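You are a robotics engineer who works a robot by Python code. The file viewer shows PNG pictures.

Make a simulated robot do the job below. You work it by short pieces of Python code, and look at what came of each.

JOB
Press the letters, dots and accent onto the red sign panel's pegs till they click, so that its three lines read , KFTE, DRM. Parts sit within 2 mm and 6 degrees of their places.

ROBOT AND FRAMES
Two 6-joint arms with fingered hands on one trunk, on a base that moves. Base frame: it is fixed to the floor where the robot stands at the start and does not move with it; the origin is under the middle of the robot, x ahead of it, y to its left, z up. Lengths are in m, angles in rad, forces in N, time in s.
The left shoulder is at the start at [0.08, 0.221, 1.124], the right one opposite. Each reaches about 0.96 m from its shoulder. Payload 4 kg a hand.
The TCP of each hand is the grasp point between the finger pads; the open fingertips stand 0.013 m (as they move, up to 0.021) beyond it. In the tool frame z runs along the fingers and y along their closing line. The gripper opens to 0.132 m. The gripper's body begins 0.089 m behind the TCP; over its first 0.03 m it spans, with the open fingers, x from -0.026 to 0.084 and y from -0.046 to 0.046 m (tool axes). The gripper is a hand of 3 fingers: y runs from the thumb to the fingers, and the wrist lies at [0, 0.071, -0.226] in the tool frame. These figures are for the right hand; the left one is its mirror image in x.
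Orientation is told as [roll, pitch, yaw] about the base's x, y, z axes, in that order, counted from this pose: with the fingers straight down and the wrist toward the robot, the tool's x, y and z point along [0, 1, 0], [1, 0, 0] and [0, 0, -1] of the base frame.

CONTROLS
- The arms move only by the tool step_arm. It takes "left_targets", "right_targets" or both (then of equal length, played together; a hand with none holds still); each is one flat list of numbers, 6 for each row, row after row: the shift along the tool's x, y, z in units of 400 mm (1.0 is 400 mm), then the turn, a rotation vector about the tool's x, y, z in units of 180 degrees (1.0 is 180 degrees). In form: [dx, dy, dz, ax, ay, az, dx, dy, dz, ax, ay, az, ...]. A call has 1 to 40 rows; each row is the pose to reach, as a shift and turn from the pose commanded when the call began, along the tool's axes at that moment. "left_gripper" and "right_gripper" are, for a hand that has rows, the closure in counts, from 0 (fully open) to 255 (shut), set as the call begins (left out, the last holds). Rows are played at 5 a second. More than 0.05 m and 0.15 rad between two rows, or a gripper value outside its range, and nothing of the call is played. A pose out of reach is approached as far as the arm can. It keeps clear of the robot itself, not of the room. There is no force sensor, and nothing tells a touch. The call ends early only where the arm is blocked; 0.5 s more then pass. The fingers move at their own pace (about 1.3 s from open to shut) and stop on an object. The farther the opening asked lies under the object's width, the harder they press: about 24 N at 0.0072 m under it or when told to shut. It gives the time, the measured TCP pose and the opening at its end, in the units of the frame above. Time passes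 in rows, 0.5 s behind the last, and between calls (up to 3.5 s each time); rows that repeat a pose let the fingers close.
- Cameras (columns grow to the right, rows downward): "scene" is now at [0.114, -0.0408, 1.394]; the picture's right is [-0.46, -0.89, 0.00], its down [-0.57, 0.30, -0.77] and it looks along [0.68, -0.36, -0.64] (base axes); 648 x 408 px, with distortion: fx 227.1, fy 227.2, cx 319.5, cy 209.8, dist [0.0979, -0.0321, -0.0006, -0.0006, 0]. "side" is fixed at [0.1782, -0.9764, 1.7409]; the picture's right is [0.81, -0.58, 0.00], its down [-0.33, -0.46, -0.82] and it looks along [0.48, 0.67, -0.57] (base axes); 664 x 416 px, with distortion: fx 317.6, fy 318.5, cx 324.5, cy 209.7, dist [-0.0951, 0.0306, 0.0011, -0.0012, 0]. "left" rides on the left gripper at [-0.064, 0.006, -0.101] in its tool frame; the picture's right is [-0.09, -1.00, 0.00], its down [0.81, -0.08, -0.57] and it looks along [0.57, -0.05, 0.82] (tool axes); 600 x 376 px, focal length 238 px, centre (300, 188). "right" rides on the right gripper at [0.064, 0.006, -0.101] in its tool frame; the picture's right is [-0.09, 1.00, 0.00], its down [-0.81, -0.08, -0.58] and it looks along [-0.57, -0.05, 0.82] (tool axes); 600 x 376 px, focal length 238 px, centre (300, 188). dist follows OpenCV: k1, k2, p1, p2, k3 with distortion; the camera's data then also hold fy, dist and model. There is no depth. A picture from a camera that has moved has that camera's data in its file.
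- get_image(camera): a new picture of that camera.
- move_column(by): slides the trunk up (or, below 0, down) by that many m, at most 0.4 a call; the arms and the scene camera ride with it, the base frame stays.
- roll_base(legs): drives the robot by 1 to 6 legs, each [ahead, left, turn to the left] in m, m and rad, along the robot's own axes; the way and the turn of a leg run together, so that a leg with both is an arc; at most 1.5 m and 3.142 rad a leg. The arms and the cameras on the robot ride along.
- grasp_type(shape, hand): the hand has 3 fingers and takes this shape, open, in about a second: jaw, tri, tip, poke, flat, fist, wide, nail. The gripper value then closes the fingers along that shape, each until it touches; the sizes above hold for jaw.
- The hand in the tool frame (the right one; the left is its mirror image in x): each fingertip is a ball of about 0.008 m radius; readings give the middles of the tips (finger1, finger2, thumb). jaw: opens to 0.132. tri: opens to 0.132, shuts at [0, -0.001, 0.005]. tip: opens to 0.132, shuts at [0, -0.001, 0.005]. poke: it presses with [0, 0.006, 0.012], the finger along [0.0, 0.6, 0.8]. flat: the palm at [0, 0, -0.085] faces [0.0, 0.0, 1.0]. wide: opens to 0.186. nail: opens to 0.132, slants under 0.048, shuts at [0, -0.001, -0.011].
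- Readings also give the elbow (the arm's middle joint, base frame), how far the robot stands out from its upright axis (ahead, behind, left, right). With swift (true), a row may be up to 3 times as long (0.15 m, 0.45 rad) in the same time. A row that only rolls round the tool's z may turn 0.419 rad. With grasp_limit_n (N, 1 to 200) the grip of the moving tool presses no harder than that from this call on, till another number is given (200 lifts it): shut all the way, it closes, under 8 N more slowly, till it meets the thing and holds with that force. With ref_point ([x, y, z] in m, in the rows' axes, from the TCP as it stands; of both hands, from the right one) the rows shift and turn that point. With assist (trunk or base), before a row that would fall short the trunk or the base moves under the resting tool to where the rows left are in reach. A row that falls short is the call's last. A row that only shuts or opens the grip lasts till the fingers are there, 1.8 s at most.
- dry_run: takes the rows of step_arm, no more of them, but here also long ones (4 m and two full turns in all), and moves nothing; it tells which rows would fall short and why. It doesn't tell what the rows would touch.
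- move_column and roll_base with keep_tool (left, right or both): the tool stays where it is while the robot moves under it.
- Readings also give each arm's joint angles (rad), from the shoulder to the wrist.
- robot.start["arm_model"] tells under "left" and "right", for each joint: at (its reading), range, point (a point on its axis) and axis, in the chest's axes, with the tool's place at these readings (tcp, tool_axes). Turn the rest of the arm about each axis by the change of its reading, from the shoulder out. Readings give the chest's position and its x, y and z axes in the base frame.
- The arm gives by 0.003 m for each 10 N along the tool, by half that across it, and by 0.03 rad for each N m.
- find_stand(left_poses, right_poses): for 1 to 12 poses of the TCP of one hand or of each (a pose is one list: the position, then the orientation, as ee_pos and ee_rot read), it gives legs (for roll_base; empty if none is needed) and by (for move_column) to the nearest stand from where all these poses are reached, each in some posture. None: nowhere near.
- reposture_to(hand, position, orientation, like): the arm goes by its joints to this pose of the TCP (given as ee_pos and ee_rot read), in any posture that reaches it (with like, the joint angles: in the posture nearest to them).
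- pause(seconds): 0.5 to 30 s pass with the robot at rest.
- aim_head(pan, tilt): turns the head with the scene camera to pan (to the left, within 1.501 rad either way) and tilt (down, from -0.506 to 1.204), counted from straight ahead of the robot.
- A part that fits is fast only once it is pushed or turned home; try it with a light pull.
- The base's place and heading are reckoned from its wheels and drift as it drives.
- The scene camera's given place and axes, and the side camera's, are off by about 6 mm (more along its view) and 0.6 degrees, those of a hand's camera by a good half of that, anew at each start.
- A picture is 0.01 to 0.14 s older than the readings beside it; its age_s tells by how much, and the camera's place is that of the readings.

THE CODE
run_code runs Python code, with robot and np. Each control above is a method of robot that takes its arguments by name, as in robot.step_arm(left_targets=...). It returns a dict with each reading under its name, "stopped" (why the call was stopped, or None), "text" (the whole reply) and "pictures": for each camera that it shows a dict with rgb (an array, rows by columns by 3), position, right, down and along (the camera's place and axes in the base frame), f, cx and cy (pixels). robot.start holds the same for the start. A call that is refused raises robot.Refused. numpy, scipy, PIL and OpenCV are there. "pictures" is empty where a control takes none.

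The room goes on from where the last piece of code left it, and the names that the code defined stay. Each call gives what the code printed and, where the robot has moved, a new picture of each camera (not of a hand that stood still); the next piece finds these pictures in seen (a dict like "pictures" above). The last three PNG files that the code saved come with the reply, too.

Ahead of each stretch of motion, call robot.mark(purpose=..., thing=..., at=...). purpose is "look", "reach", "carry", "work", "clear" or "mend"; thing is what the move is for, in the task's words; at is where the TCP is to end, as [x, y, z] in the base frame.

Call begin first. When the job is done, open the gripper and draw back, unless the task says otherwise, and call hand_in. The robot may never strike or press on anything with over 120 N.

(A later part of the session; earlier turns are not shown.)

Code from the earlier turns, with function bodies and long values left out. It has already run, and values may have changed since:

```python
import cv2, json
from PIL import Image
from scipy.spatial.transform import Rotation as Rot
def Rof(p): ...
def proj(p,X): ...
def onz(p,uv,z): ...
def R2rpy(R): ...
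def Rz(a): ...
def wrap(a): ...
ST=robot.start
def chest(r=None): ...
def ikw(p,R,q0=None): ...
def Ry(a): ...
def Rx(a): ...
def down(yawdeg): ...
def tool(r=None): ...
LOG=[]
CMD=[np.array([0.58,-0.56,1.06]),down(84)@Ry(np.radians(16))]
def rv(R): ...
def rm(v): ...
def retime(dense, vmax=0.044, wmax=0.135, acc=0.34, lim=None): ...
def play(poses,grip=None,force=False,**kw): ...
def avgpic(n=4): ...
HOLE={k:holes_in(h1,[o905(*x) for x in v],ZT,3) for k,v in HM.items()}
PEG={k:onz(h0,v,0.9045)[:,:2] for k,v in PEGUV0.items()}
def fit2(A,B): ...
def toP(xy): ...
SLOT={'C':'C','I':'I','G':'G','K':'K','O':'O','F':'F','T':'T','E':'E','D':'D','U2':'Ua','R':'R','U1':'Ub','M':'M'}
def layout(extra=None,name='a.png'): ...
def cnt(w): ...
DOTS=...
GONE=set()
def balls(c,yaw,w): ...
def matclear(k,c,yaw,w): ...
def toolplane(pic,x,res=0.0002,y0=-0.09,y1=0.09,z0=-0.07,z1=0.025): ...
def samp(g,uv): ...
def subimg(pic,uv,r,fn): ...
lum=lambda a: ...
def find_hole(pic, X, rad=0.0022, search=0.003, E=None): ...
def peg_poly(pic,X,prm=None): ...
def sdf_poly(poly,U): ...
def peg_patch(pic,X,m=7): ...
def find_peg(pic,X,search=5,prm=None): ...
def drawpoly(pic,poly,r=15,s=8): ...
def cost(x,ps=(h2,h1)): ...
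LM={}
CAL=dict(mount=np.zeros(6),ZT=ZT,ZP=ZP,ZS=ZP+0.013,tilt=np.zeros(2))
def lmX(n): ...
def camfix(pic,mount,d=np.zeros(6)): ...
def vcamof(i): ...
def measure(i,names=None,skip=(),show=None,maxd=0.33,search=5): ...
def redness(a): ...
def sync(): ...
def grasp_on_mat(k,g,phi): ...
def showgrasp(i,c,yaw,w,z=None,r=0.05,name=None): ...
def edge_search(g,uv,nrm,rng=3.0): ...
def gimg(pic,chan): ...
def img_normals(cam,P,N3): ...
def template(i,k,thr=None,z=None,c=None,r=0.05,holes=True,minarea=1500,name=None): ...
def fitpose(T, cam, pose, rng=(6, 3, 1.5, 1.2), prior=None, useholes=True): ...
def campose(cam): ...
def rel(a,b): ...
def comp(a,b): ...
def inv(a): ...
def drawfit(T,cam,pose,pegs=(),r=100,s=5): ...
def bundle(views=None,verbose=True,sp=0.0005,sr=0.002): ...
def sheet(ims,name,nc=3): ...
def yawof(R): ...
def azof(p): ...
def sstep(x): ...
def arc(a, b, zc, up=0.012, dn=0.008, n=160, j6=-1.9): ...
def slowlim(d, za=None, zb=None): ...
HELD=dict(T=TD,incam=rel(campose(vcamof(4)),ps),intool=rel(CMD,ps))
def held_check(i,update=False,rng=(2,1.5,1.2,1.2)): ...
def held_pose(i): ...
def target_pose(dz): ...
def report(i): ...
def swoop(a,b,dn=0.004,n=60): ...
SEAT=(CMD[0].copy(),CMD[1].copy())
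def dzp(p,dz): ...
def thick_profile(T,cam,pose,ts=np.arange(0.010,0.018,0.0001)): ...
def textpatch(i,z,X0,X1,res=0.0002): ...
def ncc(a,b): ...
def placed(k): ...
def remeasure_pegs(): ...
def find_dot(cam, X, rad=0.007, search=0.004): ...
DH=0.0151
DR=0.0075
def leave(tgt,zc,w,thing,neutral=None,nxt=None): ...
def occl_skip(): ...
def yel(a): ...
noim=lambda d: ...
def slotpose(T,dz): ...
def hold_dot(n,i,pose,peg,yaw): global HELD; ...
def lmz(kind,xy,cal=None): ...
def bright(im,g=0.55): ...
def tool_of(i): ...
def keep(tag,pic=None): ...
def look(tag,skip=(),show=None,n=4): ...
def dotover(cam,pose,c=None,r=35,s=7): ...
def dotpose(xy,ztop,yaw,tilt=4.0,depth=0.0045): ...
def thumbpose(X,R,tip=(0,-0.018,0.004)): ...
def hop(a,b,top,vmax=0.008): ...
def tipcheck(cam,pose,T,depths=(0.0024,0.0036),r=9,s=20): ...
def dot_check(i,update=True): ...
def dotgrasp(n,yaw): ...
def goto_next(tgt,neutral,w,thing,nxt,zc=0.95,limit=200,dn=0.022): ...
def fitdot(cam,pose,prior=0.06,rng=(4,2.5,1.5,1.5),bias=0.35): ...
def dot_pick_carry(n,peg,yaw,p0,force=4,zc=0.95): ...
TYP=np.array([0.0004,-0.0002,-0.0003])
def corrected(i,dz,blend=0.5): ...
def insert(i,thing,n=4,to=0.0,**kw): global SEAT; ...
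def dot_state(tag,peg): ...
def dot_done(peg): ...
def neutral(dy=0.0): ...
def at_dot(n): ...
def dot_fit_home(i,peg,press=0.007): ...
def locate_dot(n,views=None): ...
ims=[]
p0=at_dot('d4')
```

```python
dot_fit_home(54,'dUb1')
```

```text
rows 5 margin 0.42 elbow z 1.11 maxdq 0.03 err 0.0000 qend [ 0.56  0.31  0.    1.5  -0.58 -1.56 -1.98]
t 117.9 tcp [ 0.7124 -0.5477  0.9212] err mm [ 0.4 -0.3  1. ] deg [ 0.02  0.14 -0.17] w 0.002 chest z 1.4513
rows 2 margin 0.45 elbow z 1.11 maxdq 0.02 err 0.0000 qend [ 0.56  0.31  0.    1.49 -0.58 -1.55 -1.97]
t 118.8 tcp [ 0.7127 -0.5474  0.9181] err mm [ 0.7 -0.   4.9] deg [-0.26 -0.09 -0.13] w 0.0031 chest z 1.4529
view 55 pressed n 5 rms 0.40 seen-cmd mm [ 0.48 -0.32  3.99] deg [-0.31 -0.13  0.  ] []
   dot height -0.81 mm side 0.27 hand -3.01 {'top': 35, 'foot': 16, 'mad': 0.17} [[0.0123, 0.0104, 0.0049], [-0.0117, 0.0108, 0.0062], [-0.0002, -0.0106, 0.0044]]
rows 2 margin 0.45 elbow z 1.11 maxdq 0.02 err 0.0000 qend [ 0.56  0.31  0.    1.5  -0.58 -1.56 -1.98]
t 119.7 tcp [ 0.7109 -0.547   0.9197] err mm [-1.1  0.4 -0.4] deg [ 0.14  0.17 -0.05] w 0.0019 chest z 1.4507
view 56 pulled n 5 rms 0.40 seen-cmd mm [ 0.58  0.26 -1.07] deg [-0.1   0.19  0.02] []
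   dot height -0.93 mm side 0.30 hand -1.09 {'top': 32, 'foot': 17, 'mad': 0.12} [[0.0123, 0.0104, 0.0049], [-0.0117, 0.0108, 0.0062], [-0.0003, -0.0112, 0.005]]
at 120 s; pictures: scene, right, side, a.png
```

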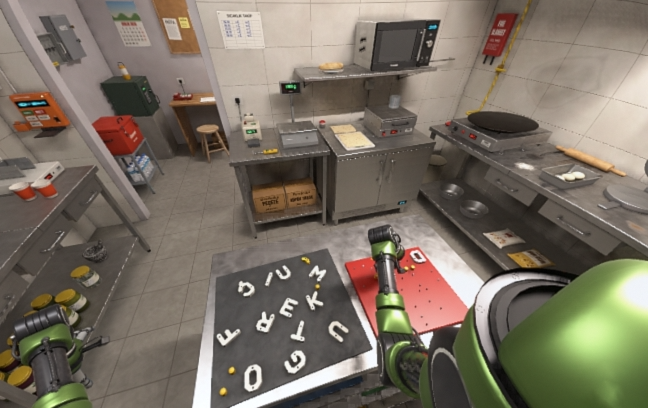

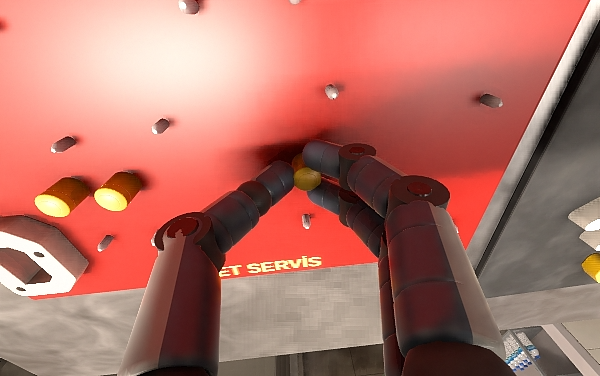

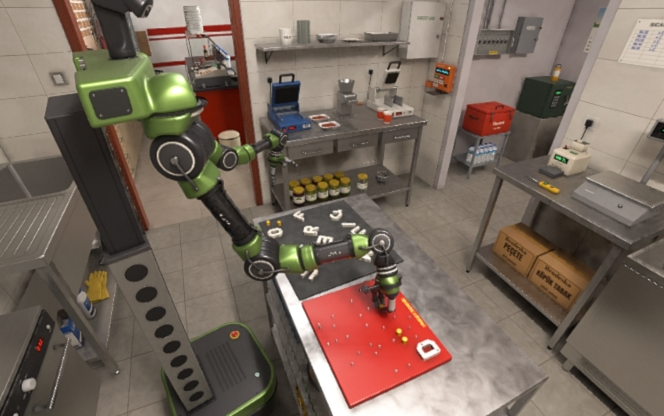

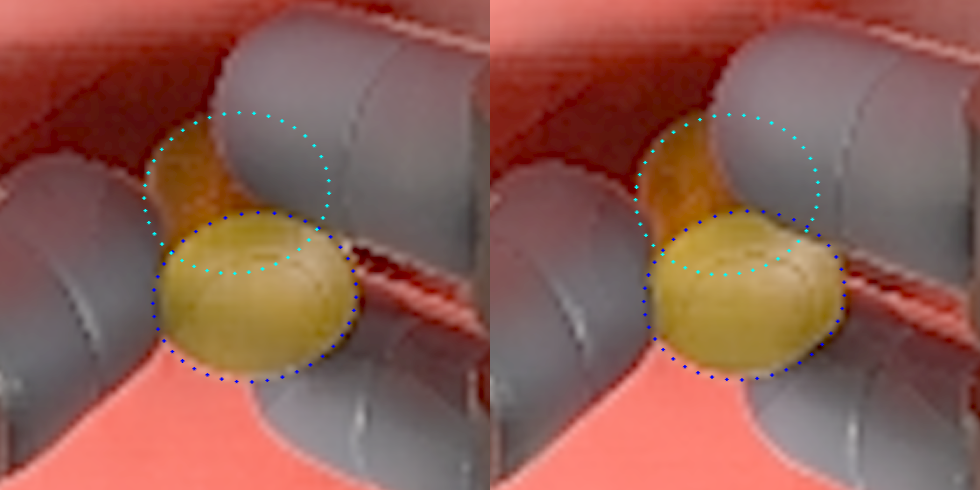

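```python
dot_done('dUb1')
g=dotgrasp('d6',170)
goto_next(dzp(g,0.022),neutral(-0.0012),0.0195,'a dot','a dot',zc=0.95,dn=0.004)
i=look('over d6',show='b.png');cam=vcamof(i);ims=[]
for n in ('d6','d7'):
    f=find_dot(cam,[*DOTS[n],.9038],DR,0.006);p,inf=fitdot(cam,(f['X'],np.eye(3)),prior=0.002);print(n,DOTS[n],np.round(p[0],4),noim(inf));ims.append(inf['im'])
    if inf['top']>28: DOTS[n]=tuple(p[0][:2])
sheet(ims,'a.png',2)
```

```text
rows 21 margin 0.33 elbow z 1.08 maxdq 0.11 err 0.0000 qend [-0.77  0.19  0.    1.69 -0.5  -1.49 -2.26]
t 124.8 tcp [0.6771 0.0628 0.9281] err mm [-0.1  0.9  1. ] deg [-0.09 -0.21  0.  ] w 0.02 chest z 1.4522
view 57 over d6 n 1 rms 0.10 seen-cmd mm [0.09 0.4  1.05] deg [-0.07 -0.2  -0.02] []
d6 (0.675, 0.064) [0.6776 0.065  0.9038] {'top': 36, 'foot': 17, 'mad': 0.07}
d7 (0.637, 0.094) [0.6405 0.0895 0.9038] {'top': 6, 'foot': 0, 'mad': 0.09}
at 125 s; pictures: scene, right, side, b.png, a.png
```

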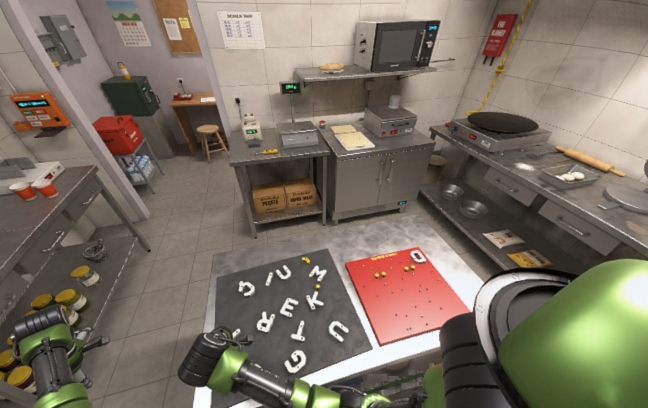

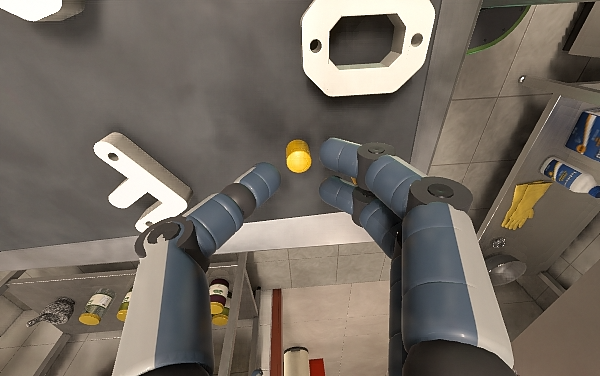

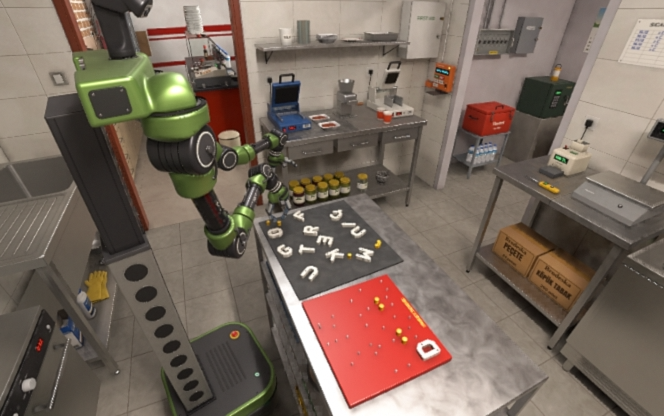

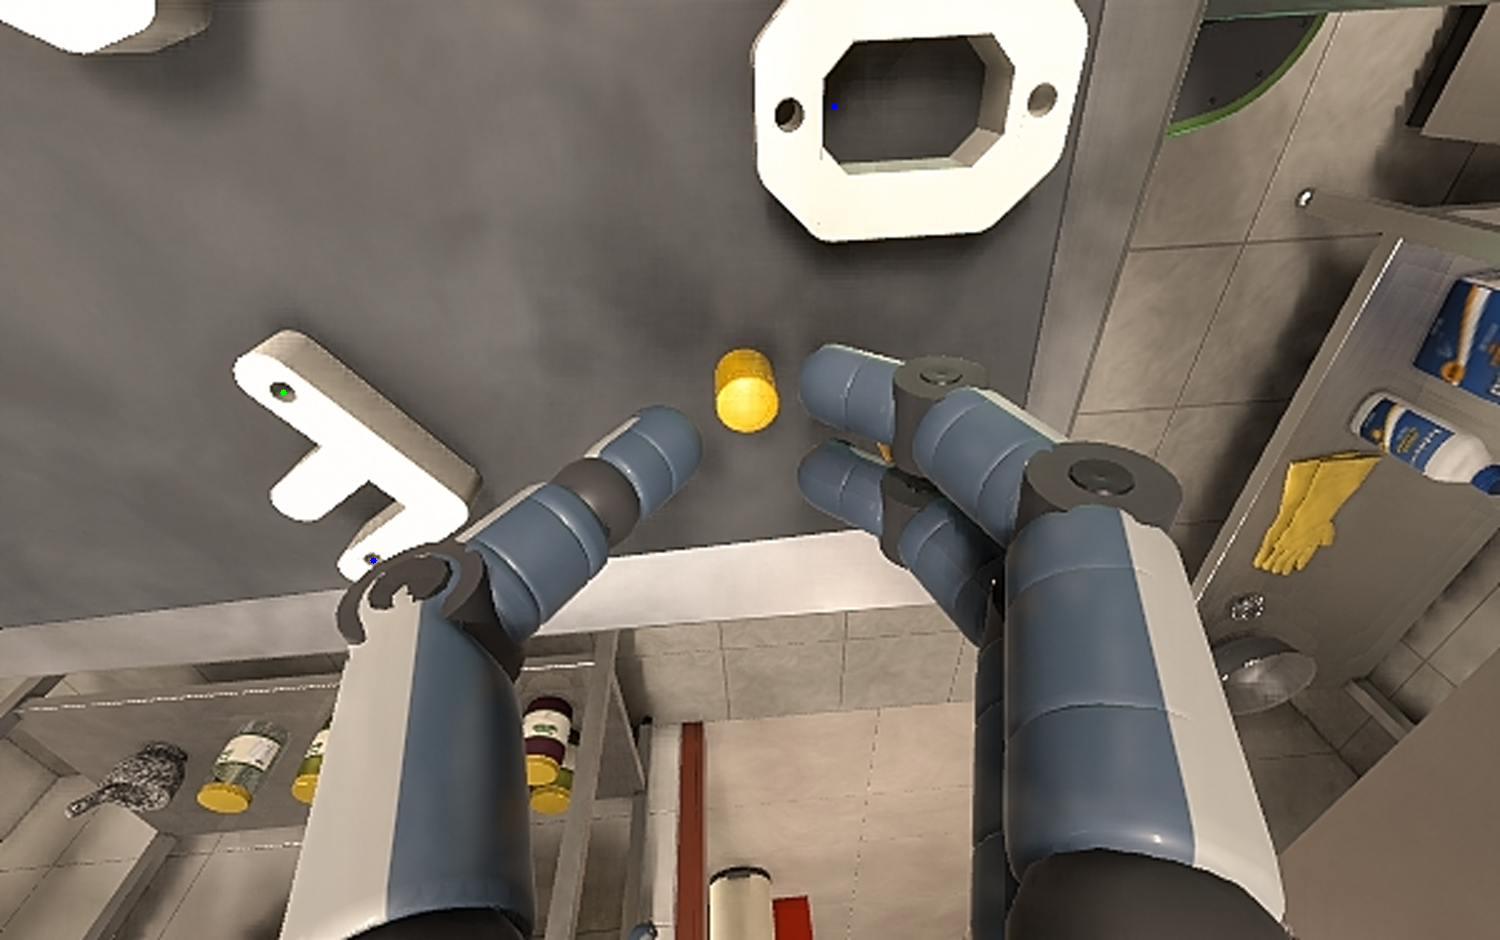

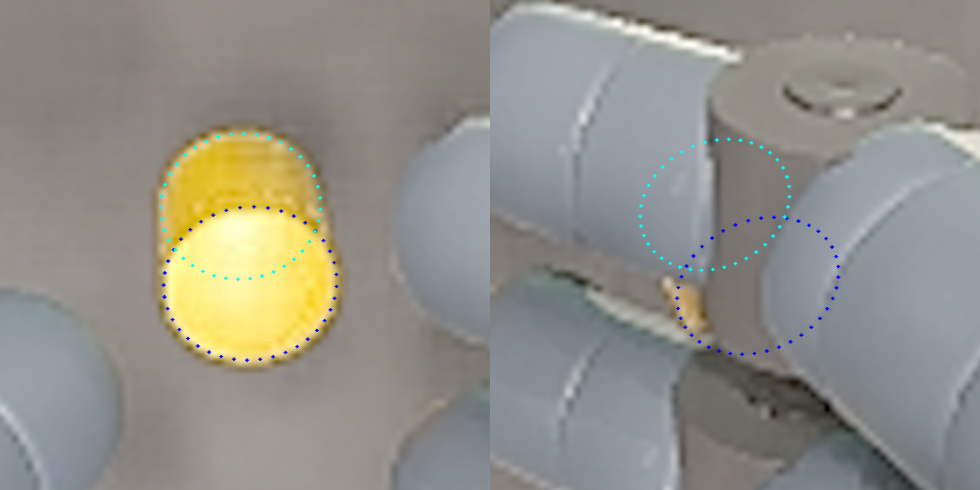

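```python
cam=vcamof(57)
for j,uv in enumerate([(789/2.5-.3,114/2.5-.3),(1042/2.5-.3,99/2.5-.3)]):
    f=find_hole(cam,onz(cam,uv,CAL['ZT'])[0],0.0027);LM['m_O_%d'%j]['xy']=f['X'][:2];print(f['X'],f['r'])
measure(57);bundle();print(np.linalg.norm(np.diff(HOLE['O'],axis=0)),np.linalg.norm(np.diff(PEG['O'],axis=0)))
DOTS['d7']=(0.640,0.094)
g=dotgrasp('d6',170);g=(g[0]-[0,0,0.0005],g[1]);d=swoop(CMD,g,dn=0.014)
robot.mark(purpose='reach',thing='a dot',at=g[0].tolist())
play(retime(d,lim=slowlim(d,zb=1)))
p0=at_dot('d6')
i=dot_pick_carry('d6','dO2',101,p0,zc=0.95)
```

```text
[0.65369329 0.00927282 0.90172634] 2.748546615302394
[0.60658434 0.01991715 0.90172634] 2.712683113924948
mount [-0.22 -1.41 -2.64] [-0.3  -0.09  0.05] ZT 0.9017 ZP 0.9018 ZS 0.9153 tilt [0.0005 0.0002]
 view 57 over d6 n 3 rms 0.07 d mm [0.33 0.08 0.25] deg [ 0.02 -0.08 -0.  ] []
0.04825702798111257 0.04824224592581069
rows 4 margin 0.53 elbow z 1.09 maxdq 0.03 err 0.0000 qend [-0.76  0.18  0.    1.63 -0.5  -1.43 -2.23]
t 126.1 tcp [0.6794 0.0626 0.9045] err mm [-0.4 -0.3 -0.1] deg [-0.09 -0.21  0.  ] w 0.02 chest z 1.4522
view 58 at d6 n 3 rms 0.29 seen-cmd mm [ 1.3  -0.77  1.16] deg [-0.07 -0.13  0.03] []
dot in tool [-2.5  3.3  2.2] {'top': 36, 'foot': 17, 'mad': 0.11}
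rows 1 margin 0.58 elbow z 1.09 maxdq 0.01 err 0.0000 qend [-0.76  0.18  0.    1.63 -0.5  -1.43 -2.23]
t 127.4 tcp [0.6793 0.0625 0.9044] err mm [-0.5 -0.4 -0.2] deg [-0.09 -0.21  0.  ] w 0.0054 chest z 1.4522
[[0.0122, 0.0103, 0.005], [-0.0126, 0.0124, 0.0055], [-0.0001, -0.0119, 0.0045]]
view 59 d6 gripped n 4 rms 0.29 seen-cmd mm [ 1.31 -0.65  0.91] deg [-0.02 -0.14  0.04] []
moved [ 0.25 -1.33 -0.09] [-0.6  0.4  0. ] {'top': 36, 'foot': 18, 'mad': 0.09}
rows 22 margin 0.35 elbow z 1.08 maxdq 0.13 err 0.0000 qend [ 0.87  0.16  0.    1.73 -0.3  -1.33 -2.65]
t 132.9 tcp [ 0.597  -0.6243  0.9319] err mm [ 0.7 -0.4 -0.2] deg [ 0.15 -0.22  0.2 ] w 0.0049 chest z 1.4514
[[0.0118, 0.0086, 0.0052], [-0.0126, 0.0124, 0.0055], [-0.0004, -0.0108, 0.004]]
view 60 d6 over peg n 16 rms 0.36 seen-cmd mm [-0.07 -1.23  0.15] deg [ 0.   -0.13  0.23] []
in hand: shift [-0.7   0.47  0.03] deg [-0.6  4.9  0.3] {'top': 30, 'foot': 16, 'mad': 0.13}
above seat 12.35 mm hole-peg xy mm [[-0.58, 0.6]] tilt/yaw deg [-0.24  4.87  0.21]
at 133 s; pictures: scene, right, side, a.png
```

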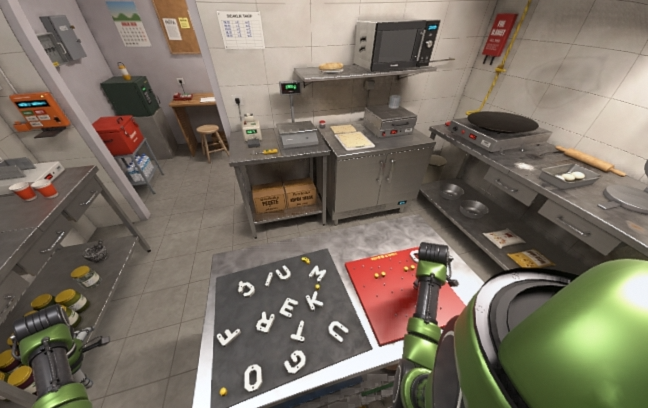

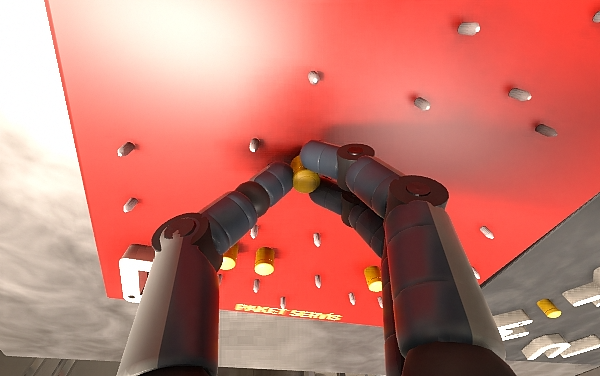

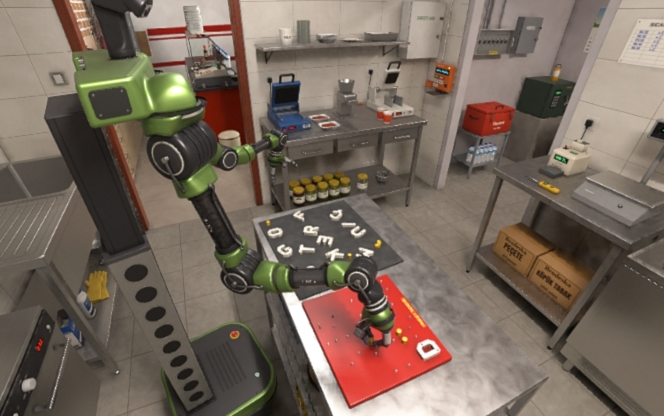

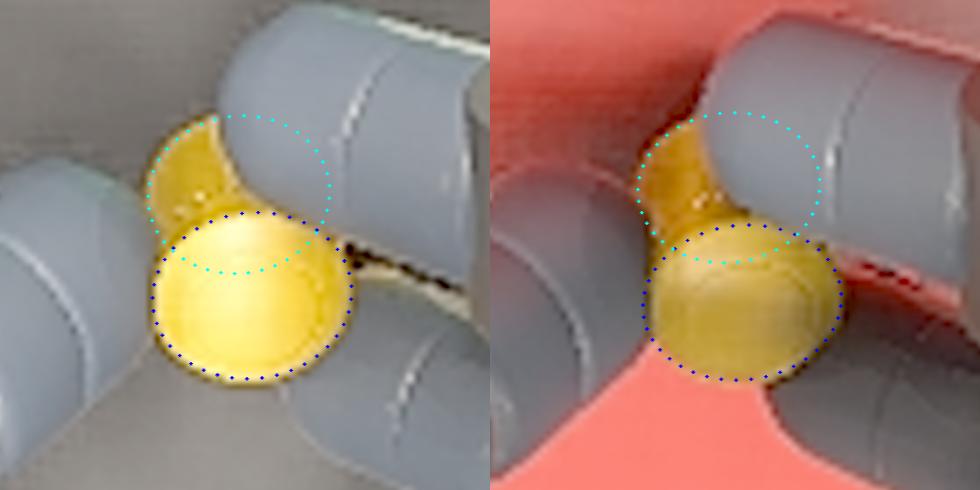

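```python
p=held_pose(60);g=target_pose(0);w=rv(p[1]@g[1].T);R=rm(w*0.35)@g[1];mid=p[0]-p[1][:,2]*DH*0.5
HELD['incam']=rel(campose(vcamof(60)),(mid+R[:,2]*DH*0.5,R));report(60)
def dot_check(i,update=True):
    cam=vcamof(i);p0=held_pose(i);p1,inf=fitdot(cam,p0,prior=0.008,rng=(3,2,1.5,1.5))
    print('in hand: shift',np.round(CMD[1].T@(p1[0]-p0[0])*1e3,2),'deg',np.round(np.degrees(CMD[1].T@rv(p1[1]@p0[1].T)),1),noim(inf))
    if update: HELD['incam']=rel(campose(cam),p1)
    return inf['im']
dot_fit_home(60,'dO2')
```

```text
above seat 12.37 mm hole-peg xy mm [[-0.16, 0.62]] tilt/yaw deg [-0.08  1.7   0.07]
rows 5 margin 0.36 elbow z 1.09 maxdq 0.02 err 0.0000 qend [ 0.88  0.15  0.    1.72 -0.28 -1.28 -2.63]
t 134.3 tcp [ 0.5959 -0.6247  0.9199] err mm [0.2 0.4 0. ] deg [-0.07  0.12 -0.03] w 0.0049 chest z 1.4514
rows 2 margin 0.37 elbow z 1.09 maxdq 0.02 err 0.0000 qend [ 0.88  0.14  0.    1.7  -0.28 -1.26 -2.63]
t 135.4 tcp [ 0.5957 -0.6252  0.917 ] err mm [-0.  -0.1  4.1] deg [-0.33 -0.05 -0.09] w 0.0038 chest z 1.4512
view 61 pressed n 15 rms 0.31 seen-cmd mm [ 0.35 -0.55  4.18] deg [-0.36 -0.01  0.01] []
   dot height -0.79 mm side 1.02 hand -2.82 {'top': 34, 'foot': 13, 'mad': 0.14} [[0.0118, 0.0086, 0.0052], [-0.012, 0.0116, 0.0056], [-0.0004, -0.0108, 0.004]]
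rows 2 margin 0.37 elbow z 1.09 maxdq 0.01 err 0.0000 qend [ 0.88  0.15  0.    1.72 -0.28 -1.28 -2.63]
t 136.2 tcp [ 0.5969 -0.6253  0.9188] err mm [ 1.2 -0.2 -1.2] deg [-0.03  0.18 -0.03] w 0.0038 chest z 1.4519
view 62 pulled n 16 rms 2.10 seen-cmd mm [ 0.45 -0.22 -1.56] deg [-0.08  0.17  0.04] ['p_F_0']
   dot height -0.72 mm side 0.98 hand -1.38 {'top': 31, 'foot': 14, 'mad': 0.17} [[0.0118, 0.0086, 0.0052], [-0.012, 0.0116, 0.0056], [-0.0004, -0.0108, 0.004]]
at 136 s; pictures: scene, right, side, a.png
```

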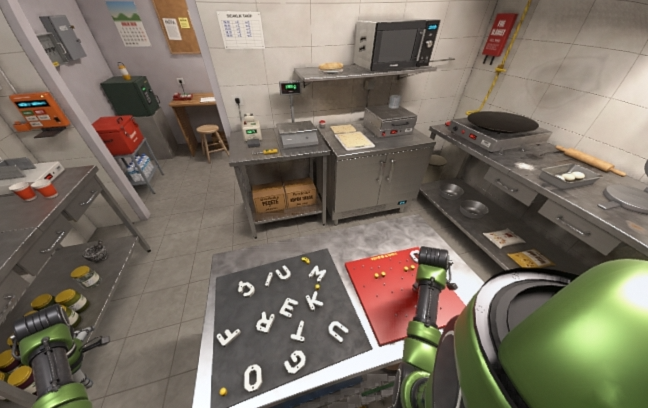

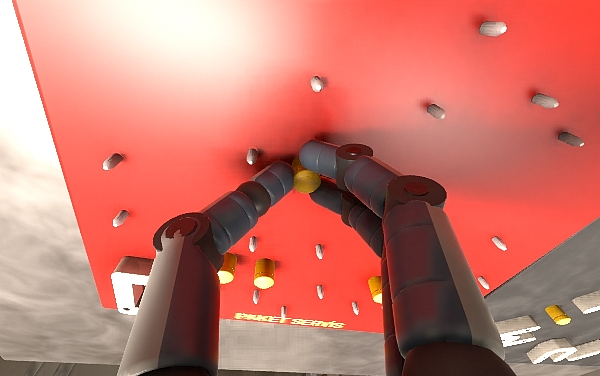

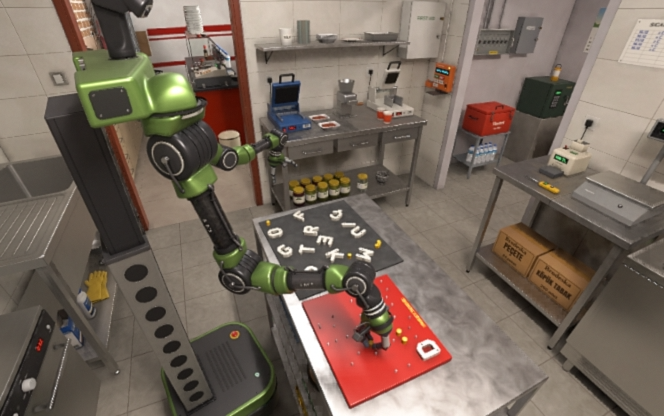

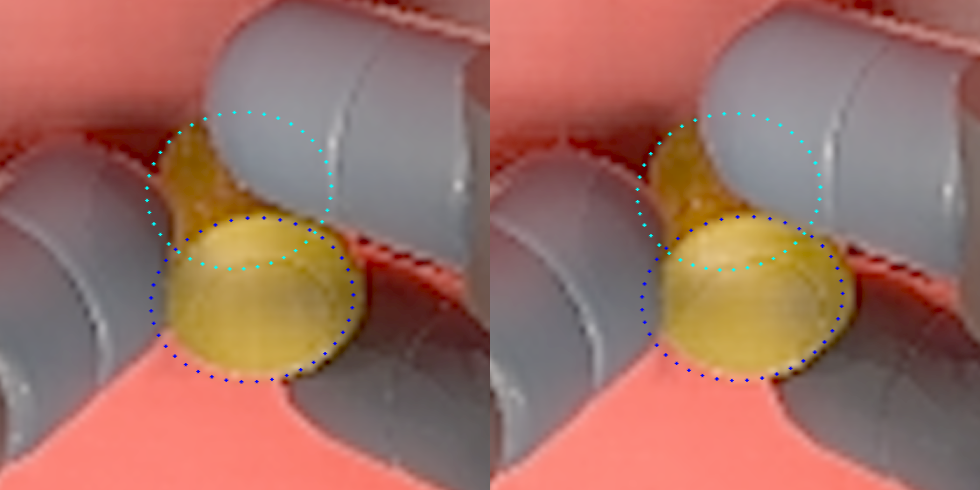

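```python
LOG[62]['obs'].pop('p_F_0');dot_done('dO2')
def look(tag,skip=(),show=None,n=4):
    keep(tag,avgpic(n));i=len(LOG)-1;measure(i,skip=skip,show=show);bundle(verbose=False);v=LOG[i]
    bad=[n for n,x in v.get('res',{}).items() if np.abs(x).max()>3]
    if bad:
        for n in bad: v['obs'].pop(n)
        bundle(verbose=False)
    p,R=tool_of(i);e=np.concatenate(list(v['res'].values())) if v['obs'] else np.zeros(1)
    print('view',i,tag,'n',len(v['obs']),'rms %.2f'%np.sqrt((e**2).mean()),'seen-cmd mm',np.round((p-CMD[0])*1e3,2),'deg',np.round(np.degrees(rv(R@CMD[1].T)),2),bad)
    return i
g=dotgrasp('d7',165)
goto_next(dzp(g,0.022),neutral(0.0),0.0195,'a dot','a dot',zc=0.95,dn=0.004)
i=look('over d7');cam=vcamof(i)
f=find_dot(cam,[*DOTS['d7'],.9038],DR,0.006);p,inf=fitdot(cam,(f['X'],np.eye(3)),prior=0.002);print(np.round(p[0],4),noim(inf))
assert inf['top']>28
DOTS['d7']=tuple(p[0][:2]);e=tool_of(i)[0]-CMD[0]
g=dotgrasp('d7',165);g=(g[0]-0.7*e,g[1]);d=swoop(CMD,g,dn=0.014)
robot.mark(purpose='reach',thing='a dot',at=g[0].tolist())
play(retime(d,lim=slowlim(d,zb=1)))
p0=at_dot('d7')
i=dot_pick_carry('d7','dI',80,p0,zc=0.95)
```

```text
rows 24 margin 0.34 elbow z 1.07 maxdq 0.14 err 0.0000 qend [-0.88  0.19  0.    1.68 -0.56 -1.58 -2.09]
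t 142.0 tcp [0.6419 0.0923 0.9282] err mm [-0.1  0.6  1.1] deg [ 0.17 -0.03 -0.11] w 0.0184 chest z 1.4536
view 63 over d7 n 2 rms 0.18 seen-cmd mm [0.11 0.89 0.46] deg [ 0.04 -0.17 -0.12] []
[0.6393 0.0954 0.9038] {'top': 36, 'foot': 18, 'mad': 0.1}
rows 3 margin 0.45 elbow z 1.09 maxdq 0.03 err 0.0000 qend [-0.88  0.18  0.    1.63 -0.56 -1.52 -2.06]
t 143.1 tcp [0.6402 0.0917 0.905 ] err mm [-1.  -0.8  0.2] deg [ 0.17 -0.03 -0.11] w 0.0184 chest z 1.4536
view 64 at d7 n 1 rms 0.08 seen-cmd mm [ 0.64 -0.77  1.38] deg [ 0.15 -0.12 -0.14] []
dot in tool [-3.1  3.5  2.6] {'top': 36, 'foot': 18, 'mad': 0.1}
Traceback (most recent call last):
  File "code80", line 21, in <module>
    p0=at_dot('d7')
  File "code71", line 9, in at_dot
    if inf['top']<28 or abs(e[0]+1.5)>1.5 or abs(e[1]-2.3)>2: Image.fromarray(inf['im']).save('a.png');raise RuntimeError('dot off centre')
                                                                                                       ^^^^^^^^^^^^^^^^^^^^^^^^^^^^^^^^^^^^
RuntimeError: dot off centre
at 143 s; pictures: scene, right, side, a.png
```

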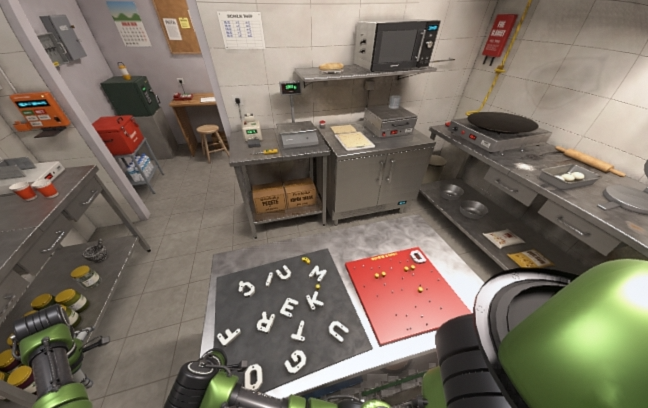

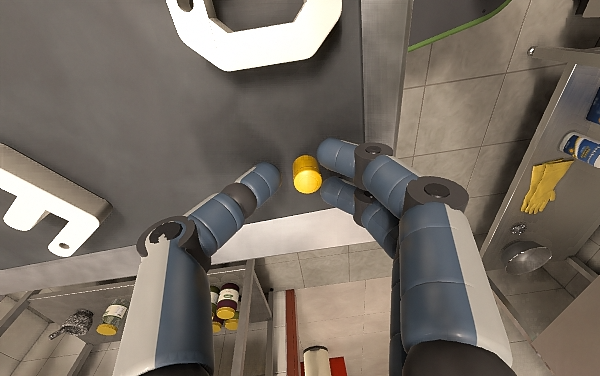

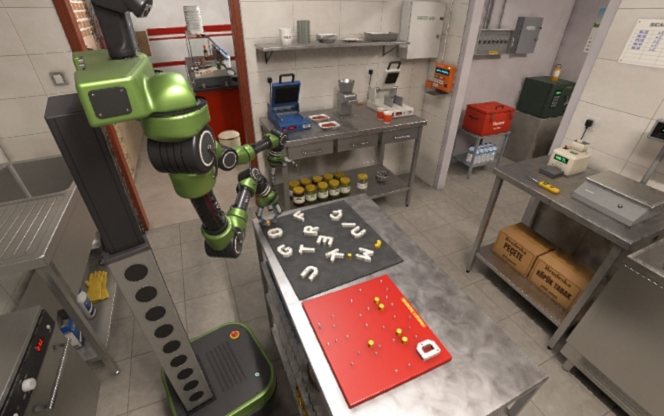

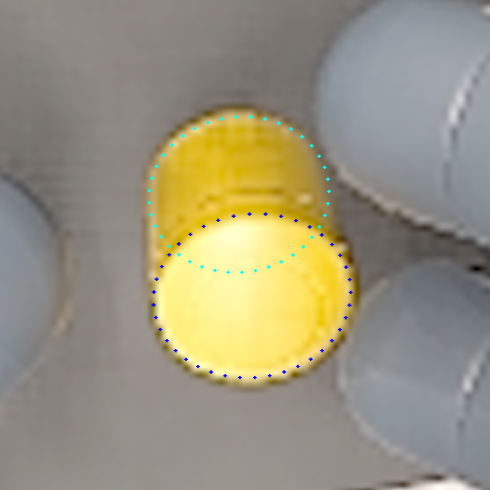

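```python
CTm=np.mean([v['R'].T@(v['pic']['position']-v['p']) for v in LOG],0);CRm=Rot.from_matrix([Rof(v['pic'])@v['R'] for v in LOG]).mean().as_matrix();print(CTm)
def fuse(v,free):
    raw=v.setdefault('raw',v['pic']);Ps=[np.array(raw['position']),v['p']+v['R']@CTm];Rs=[Rof(raw).T,v['R']@CRm.T]
    if free and 'cmd' in v: Ps.append(v['cmd'][0]+v['cmd'][1]@CTm)
    M=Rot.from_matrix(Rs).mean().as_matrix().T;pic=dict(raw);pic.update(position=np.mean(Ps,0),right=M[0],down=M[1],along=M[2]);v['pic']=pic
isfree=lambda t:t.startswith(('at d','over ','at_')) or 'over peg' in t or 'gripped' in t
for v in LOG: fuse(v,isfree(v['tag']) and v['tag']!='at D')
bundle.__defaults__=(None,True,0.0004,0.0017)
def keep(tag,pic=None):
    pic=pic or seen['right'];p,R=tool()
    LOG.append(dict(tag=tag,pic=pic,p=p,R=R,q=np.array(ST['right_joint angles']),chest=chest(),w=ST['right_gripper_width'],tips=np.array(ST['right_fingertips']),cmd=(CMD[0].copy(),CMD[1].copy())))
    fuse(LOG[-1],isfree(tag));return pic
bundle(verbose=3)
X=np.array([*DOTS['d7'],.9038]);p0,inf=fitdot(vcamof(64),(X,np.eye(3)),prior=0.005);print((tool_of(64)[1].T@(p0[0]-tool_of(64)[0]))*1e3)
i=dot_pick_carry('d7','dI',80,p0,zc=0.95)
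```

```text
[ 0.06462415  0.00588338 -0.10127811]
mount [ 0.45 -1.87 -2.87] [-0.31 -0.12  0.  ] ZT 0.9017 ZP 0.9017 ZS 0.9153 tilt [ 0.0005 -0.0007]
 view 62 pulled n 15 rms 0.24 d mm [-0.47  0.43 -0.2 ] deg [-0.03  0.05  0.04] []
 view 63 over d7 n 2 rms 0.09 d mm [-0.17  0.19 -0.17] deg [0.03 0.05 0.03] []
 view 64 at d7 n 1 rms 0.17 d mm [ 0.35 -0.37  0.34] deg [-0.02 -0.1  -0.08] []
[-2.4138867   3.65931243  2.19811747]
rows 1 margin 0.49 elbow z 1.09 maxdq 0.02 err 0.0000 qend [-0.88  0.18  0.    1.63 -0.56 -1.52 -2.06]
t 144.4 tcp [0.6402 0.0916 0.9048] err mm [-1.  -0.9 -0. ] deg [ 0.17 -0.03 -0.11] w 0.0048 chest z 1.4536
[[0.0119, 0.0081, 0.0057], [-0.0119, 0.013, 0.0061], [0.0005, -0.0102, 0.0043]]
view 65 d7 gripped n 1 rms 0.14 seen-cmd mm [ 0.17 -0.79  0.62] deg [ 0.14 -0.12 -0.18] []
moved [ 0.33 -0.36 -0.02] [-1.4  2.7  0.2] {'top': 30, 'foot': 14, 'mad': 0.13}
rows 21 margin 0.23 elbow z 1.08 maxdq 0.18 err 0.0000 qend [ 0.92 -0.14  0.    2.07 -0.44 -1.43 -2.35]
t 149.5 tcp [ 0.4968 -0.5496  0.9339] err mm [ 0.5 -0.5  1.6] deg [ 0.06 -0.04  0.14] w 0.0034 chest z 1.4525
[[0.0119, 0.0081, 0.0057], [-0.0119, 0.013, 0.0061], [0.0005, -0.0102, 0.0043]]
view 66 d7 over peg n 11 rms 0.23 seen-cmd mm [ 0.46 -0.59  1.25] deg [ 0.08 -0.    0.09] ['p_dO1_0']
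in hand: shift [ 0.03 -0.08 -0.01] deg [-1.8  0.3  0.1] {'top': 29, 'foot': 10, 'mad': 0.12}
above seat 13.88 mm hole-peg xy mm [[1.15, 0.07]] tilt/yaw deg [2.01 0.14 0.28]
at 150 s; pictures: scene, right, side, a.png
```

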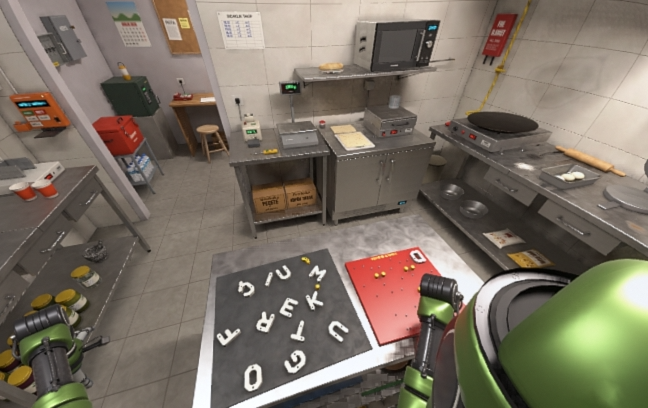

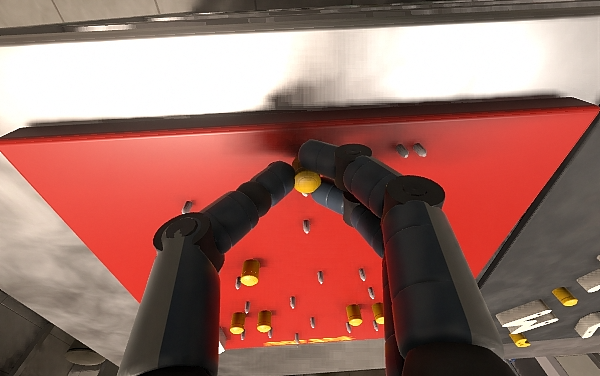

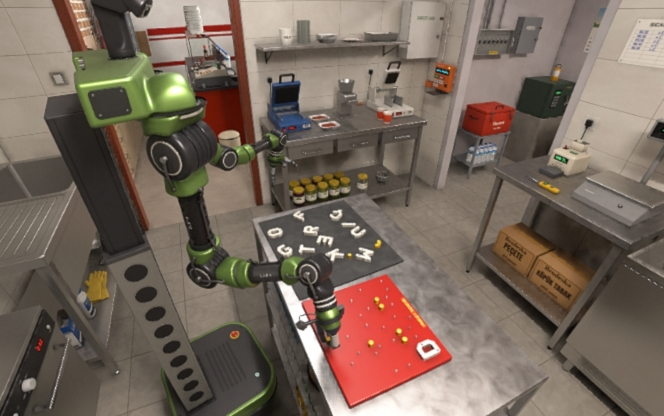

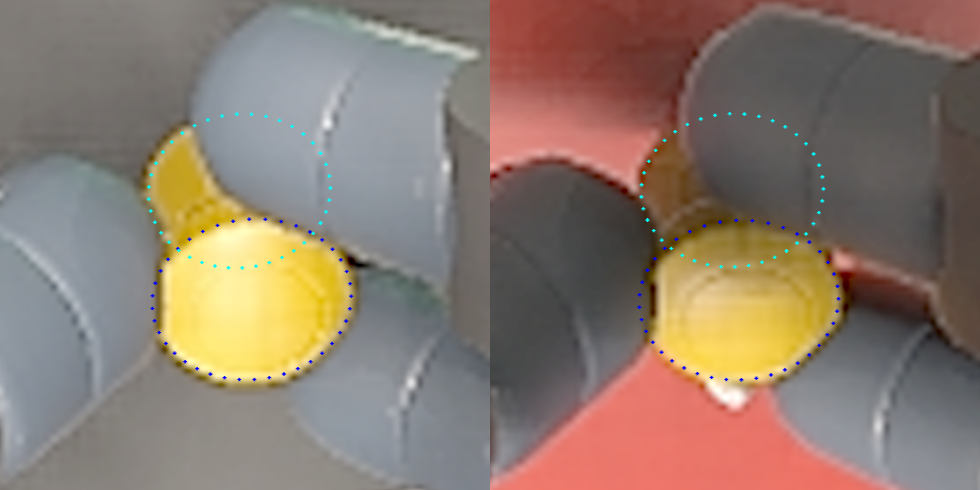

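```python
print(toP(PEG['dI'])*1e3,toP(PEG['I'])*1e3,toP(PEG['dO1'])*1e3,toP(PEG['dO2'])*1e3,toP(PEG['O'])*1e3)
dot_fit_home(66,'dI')
```

```text
[[  7.39083115 146.61405199]] [[  7.34846206 119.98061774]
 [  6.92580348  83.90765203]] [[-74.84000215  33.89083804]] [[-45.5773266   33.61797496]] [[-60.28619203  13.44527888]
 [-60.693053   -34.65635317]]
rows 5 margin 0.48 elbow z 1.08 maxdq 0.04 err 0.0000 qend [ 0.91 -0.18  0.    2.06 -0.47 -1.37 -2.31]
t 150.9 tcp [ 0.4945 -0.5486  0.9207] err mm [-0.6  0.2  1.4] deg [ 0.13 -0.02 -0.11] w 0.0034 chest z 1.4525
rows 2 margin 0.52 elbow z 1.08 maxdq 0.02 err 0.0000 qend [ 0.91 -0.18  0.    2.04 -0.47 -1.35 -2.3 ]
t 151.6 tcp [ 0.4952 -0.5496  0.9162] err mm [ 0.1 -0.8  3.9] deg [-0.06 -0.1  -0.17] w 0.0041 chest z 1.4516
view 67 pressed n 10 rms 0.30 seen-cmd mm [ 0.2  -0.45  4.55] deg [-0.04 -0.07 -0.09] []
   dot height -0.67 mm side 0.12 hand -2.45 {'top': 31, 'foot': 7, 'mad': 0.14} [[0.0119, 0.0081, 0.0057], [-0.0119, 0.0115, 0.0047], [-0.0006, -0.0101, 0.0034]]
rows 2 margin 0.51 elbow z 1.08 maxdq 0.01 err 0.0000 qend [ 0.9  -0.17  0.    2.06 -0.47 -1.38 -2.31]
t 152.3 tcp [ 0.4959 -0.5493  0.9191] err mm [ 0.8 -0.5 -0.7] deg [ 0.21  0.14 -0.17] w 0.0036 chest z 1.4523
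view 68 pulled n 11 rms 0.32 seen-cmd mm [ 0.31 -0.32 -1.24] deg [ 0.1   0.11 -0.14] []
   dot height -0.55 mm side 0.15 hand -0.69 {'top': 29, 'foot': 9, 'mad': 0.15} [[0.0119, 0.0081, 0.0057], [-0.0117, 0.0122, 0.0052], [-0.0006, -0.011, 0.0043]]
at 152 s; pictures: scene, right, side, a.png
```

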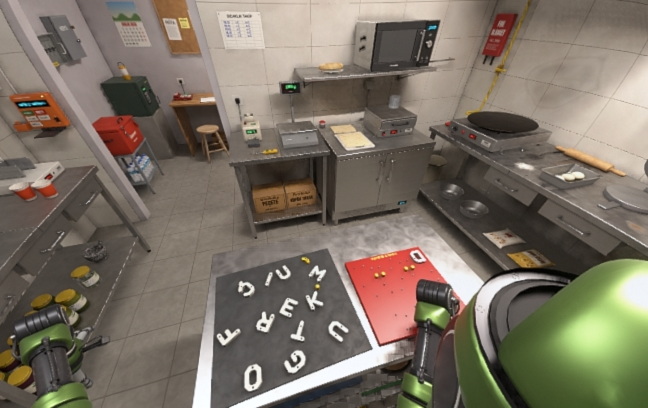

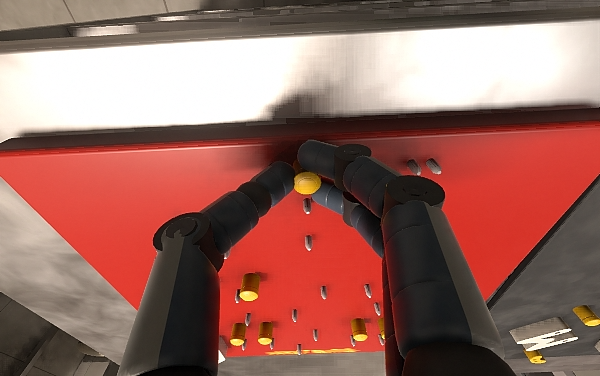

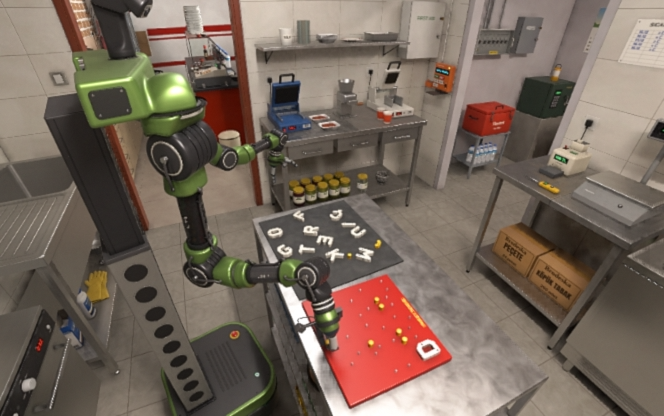

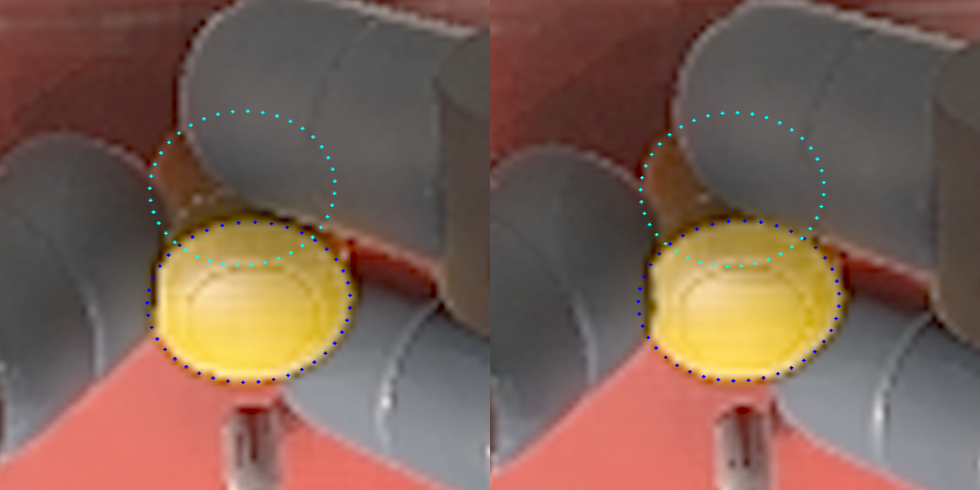

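```python
dot_done('dI')
def slotpose(T,dz):
    th,R,t=fit2(T['H'],PEG[SLOT[T['k']]]);return np.r_[t,lmz('peg',t)-0.0055+0.0131+dz],Rz(th)
def letterpose(k,g,phi,w,depth=0.0022,tilt=None):
    c,yaw=grasp_on_mat(k,g,phi);tilt=np.arctan(0.0021/(w+0.014)) if tilt is None else np.radians(tilt)
    R=down(yaw)@Rx(-tilt)
    return (np.array([*c,lmz('mat',c)-depth])-R@[-0.0014,-0.0004,0.0044],R)
def signballs(g,phi,w):
    R=Rz(np.pi/2+np.radians(phi))[:2,:2];y=R[:,0];x=np.array([-y[1],y[0]])
    return [np.array(g)/1000+y*(w/2+.008)+s*.012*x for s in(1,-1)]+[np.array(g)/1000-y*(w/2+.008)]
def at_letter(k,g,phi,w,thr=None,r=0.05):
    i=look('at_'+k);T=template(i,k,thr=thr,r=r);c,yaw=grasp_on_mat(k,g,phi)
    p,R=tool_of(i);e=R.T@(np.r_[c,p[2]]-p)*1e3;print('grasp centre in tool',np.round(e[:2],1),'yaw err %.1f'%np.degrees(wrap(np.radians(yaw)-yawof(R))),'edge pts',len(T['P']))
    mid=(p+R@[-0.0014,-0.0004,0.0044])[:2]
    sheet([T['im'],showgrasp(i,mid,np.degrees(yawof(R)),w)],'a.png',2);return T
def pick_carry(T,force=15,zc=0.955,thing=None,hover=0.0107+0.003,off=(0,0,0),carry=True):
    global HELD
    k=T['k'];thing=thing or 'letter '+k[0]
    robot.mark(purpose='reach',thing=thing,at=CMD[0].tolist())
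    play([(CMD[0].copy(),CMD[1].copy())],grip=255,grasp_limit_n=force);print(ST['right_fingertips'])
    GONE.add(k)
    for j in range(2): LM['m_%s_%d'%(k,j)]['gone']=True
    i=look(k+' gripped');ps,info=fitpose(T,vcamof(i),(T['org'],np.eye(3)))
    print('moved',np.round(CMD[1].T@(ps[0]-T['org'])*1e3,2),np.round(np.degrees(CMD[1].T@rv(ps[1])),2),info)
    HELD=dict(T=T,incam=rel(campose(vcamof(i)),ps),intool=rel(tool_of(i),ps),thing=thing,im=drawfit(T,vcamof(i),ps,r=70,s=5))
    if info['inl']<0.55*len(T['P']) or np.linalg.norm(rv(ps[1])[:2])>0.1: Image.fromarray(HELD['im']).save('a.png');raise RuntimeError('check grasp')
    if carry: return carry_letter(zc,hover,off)
def carry_letter(zc=0.955,hover=0.0137,off=(0,0,0)):
    T=HELD['T'];goal=comp(target_pose(hover),inv(HELD['intool']));goal=(goal[0]-TYP+goal[1]@np.array(off),goal[1])
    d=arc(CMD,goal,zc,up=0.018,dn=0.012)
    robot.mark(purpose='carry',thing=HELD['thing'],at=(goal[0]-[0,0,hover]).tolist())
    play(retime(d,lim=slowlim(d,za=1,zb=1)));print(ST['right_fingertips'])
    return over_pegs()
def over_pegs():
    T=HELD['T'];i=look(T['k']+' over pegs',skip=('p_%s_'%SLOT[T['k']],));p=held_check(i,update=True);report(i)
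    sheet([HELD['im'],bright(drawfit(T,vcamof(i),p,[np.r_[x,CAL['ZP']] for x in PEG[SLOT[T['k']]]],r=70,s=5),.75)],'a.png',2);return i
def letter_state(tag):
    T=HELD['T'];i=look(T['k']+' '+tag,skip=('p_%s_'%SLOT[T['k']],));p=held_check(i,update=True);report(i)
    print('   hand %.2f'%((tool_of(i)[0]-SEAT[0])[2]*1e3),'hole tops',[round(((p[0]+p[1]@[*hh,0])[2]-target_pose(0)[0][2])*1e3,2) for hh in T['H']])
    return i
GU2=((-62.2,-104),-90,0.046)
g=letterpose('U2',*GU2);print(g[0],np.degrees(R2rpy(g[1])),matclear('U2',g[0][:2],np.degrees(yawof(g[1])),0.059))
d=arc(neutral(),g,0.955,up=0.018,dn=0.024)
poses=[neutral()]+retime(d,lim=slowlim(d,za=1,zb=1))
# open only a little until the tips are clear of the dot, then to the letter's width on the way
k=next(j for j,p in enumerate(poses) if p[0][2]>0.94)+1;print(k,len(poses))
B=toP(balls(CMD[0][:2],80,0.059))*1e3;print('open tips on the sign',B)
```

```text
[ 0.61595034 -0.27181732  0.90386064] [  0.          -2.00453403 116.38829658] {'U2': np.float64(5.6)}
4 15
open tips on the sign [[ 41.49918103 162.75490856]
 [ 42.46234405 138.77424308]
 [-33.45841429 147.73462548]]
at 152 s; pictures: none, as the robot has not moved
```

```python
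robot.mark(purpose='reach',thing='letter U',at=g[0].tolist())
play(poses,grip=cnt(0.059),grasp_limit_n=200);print(ST['right_fingertips'])
T=at_letter('U2',*GU2)
```

```text
rows 15 margin 0.30 elbow z 1.08 maxdq 0.15 err 0.0000 qend [-0.07 -0.25  0.    2.08 -0.61 -1.55 -2.03]
t 155.9 tcp [ 0.6168 -0.2724  0.9049] err mm [ 0.8 -0.6  1. ] deg [-0.1  -0.05 -0.08] w 0.0589 chest z 1.451
[[0.012, 0.0374, 0.0044], [-0.0119, 0.0376, 0.005], [-0.0004, -0.0396, 0.004]]
view 69 at_U2 n 2 rms 0.10 seen-cmd mm [ 0.48 -0.52  0.37] deg [-0.12  0.02 -0.06] []
grasp centre in tool [-1.2  0.4] yaw err 0.1 edge pts 125
at 156 s; pictures: scene, right, side, a.png
```

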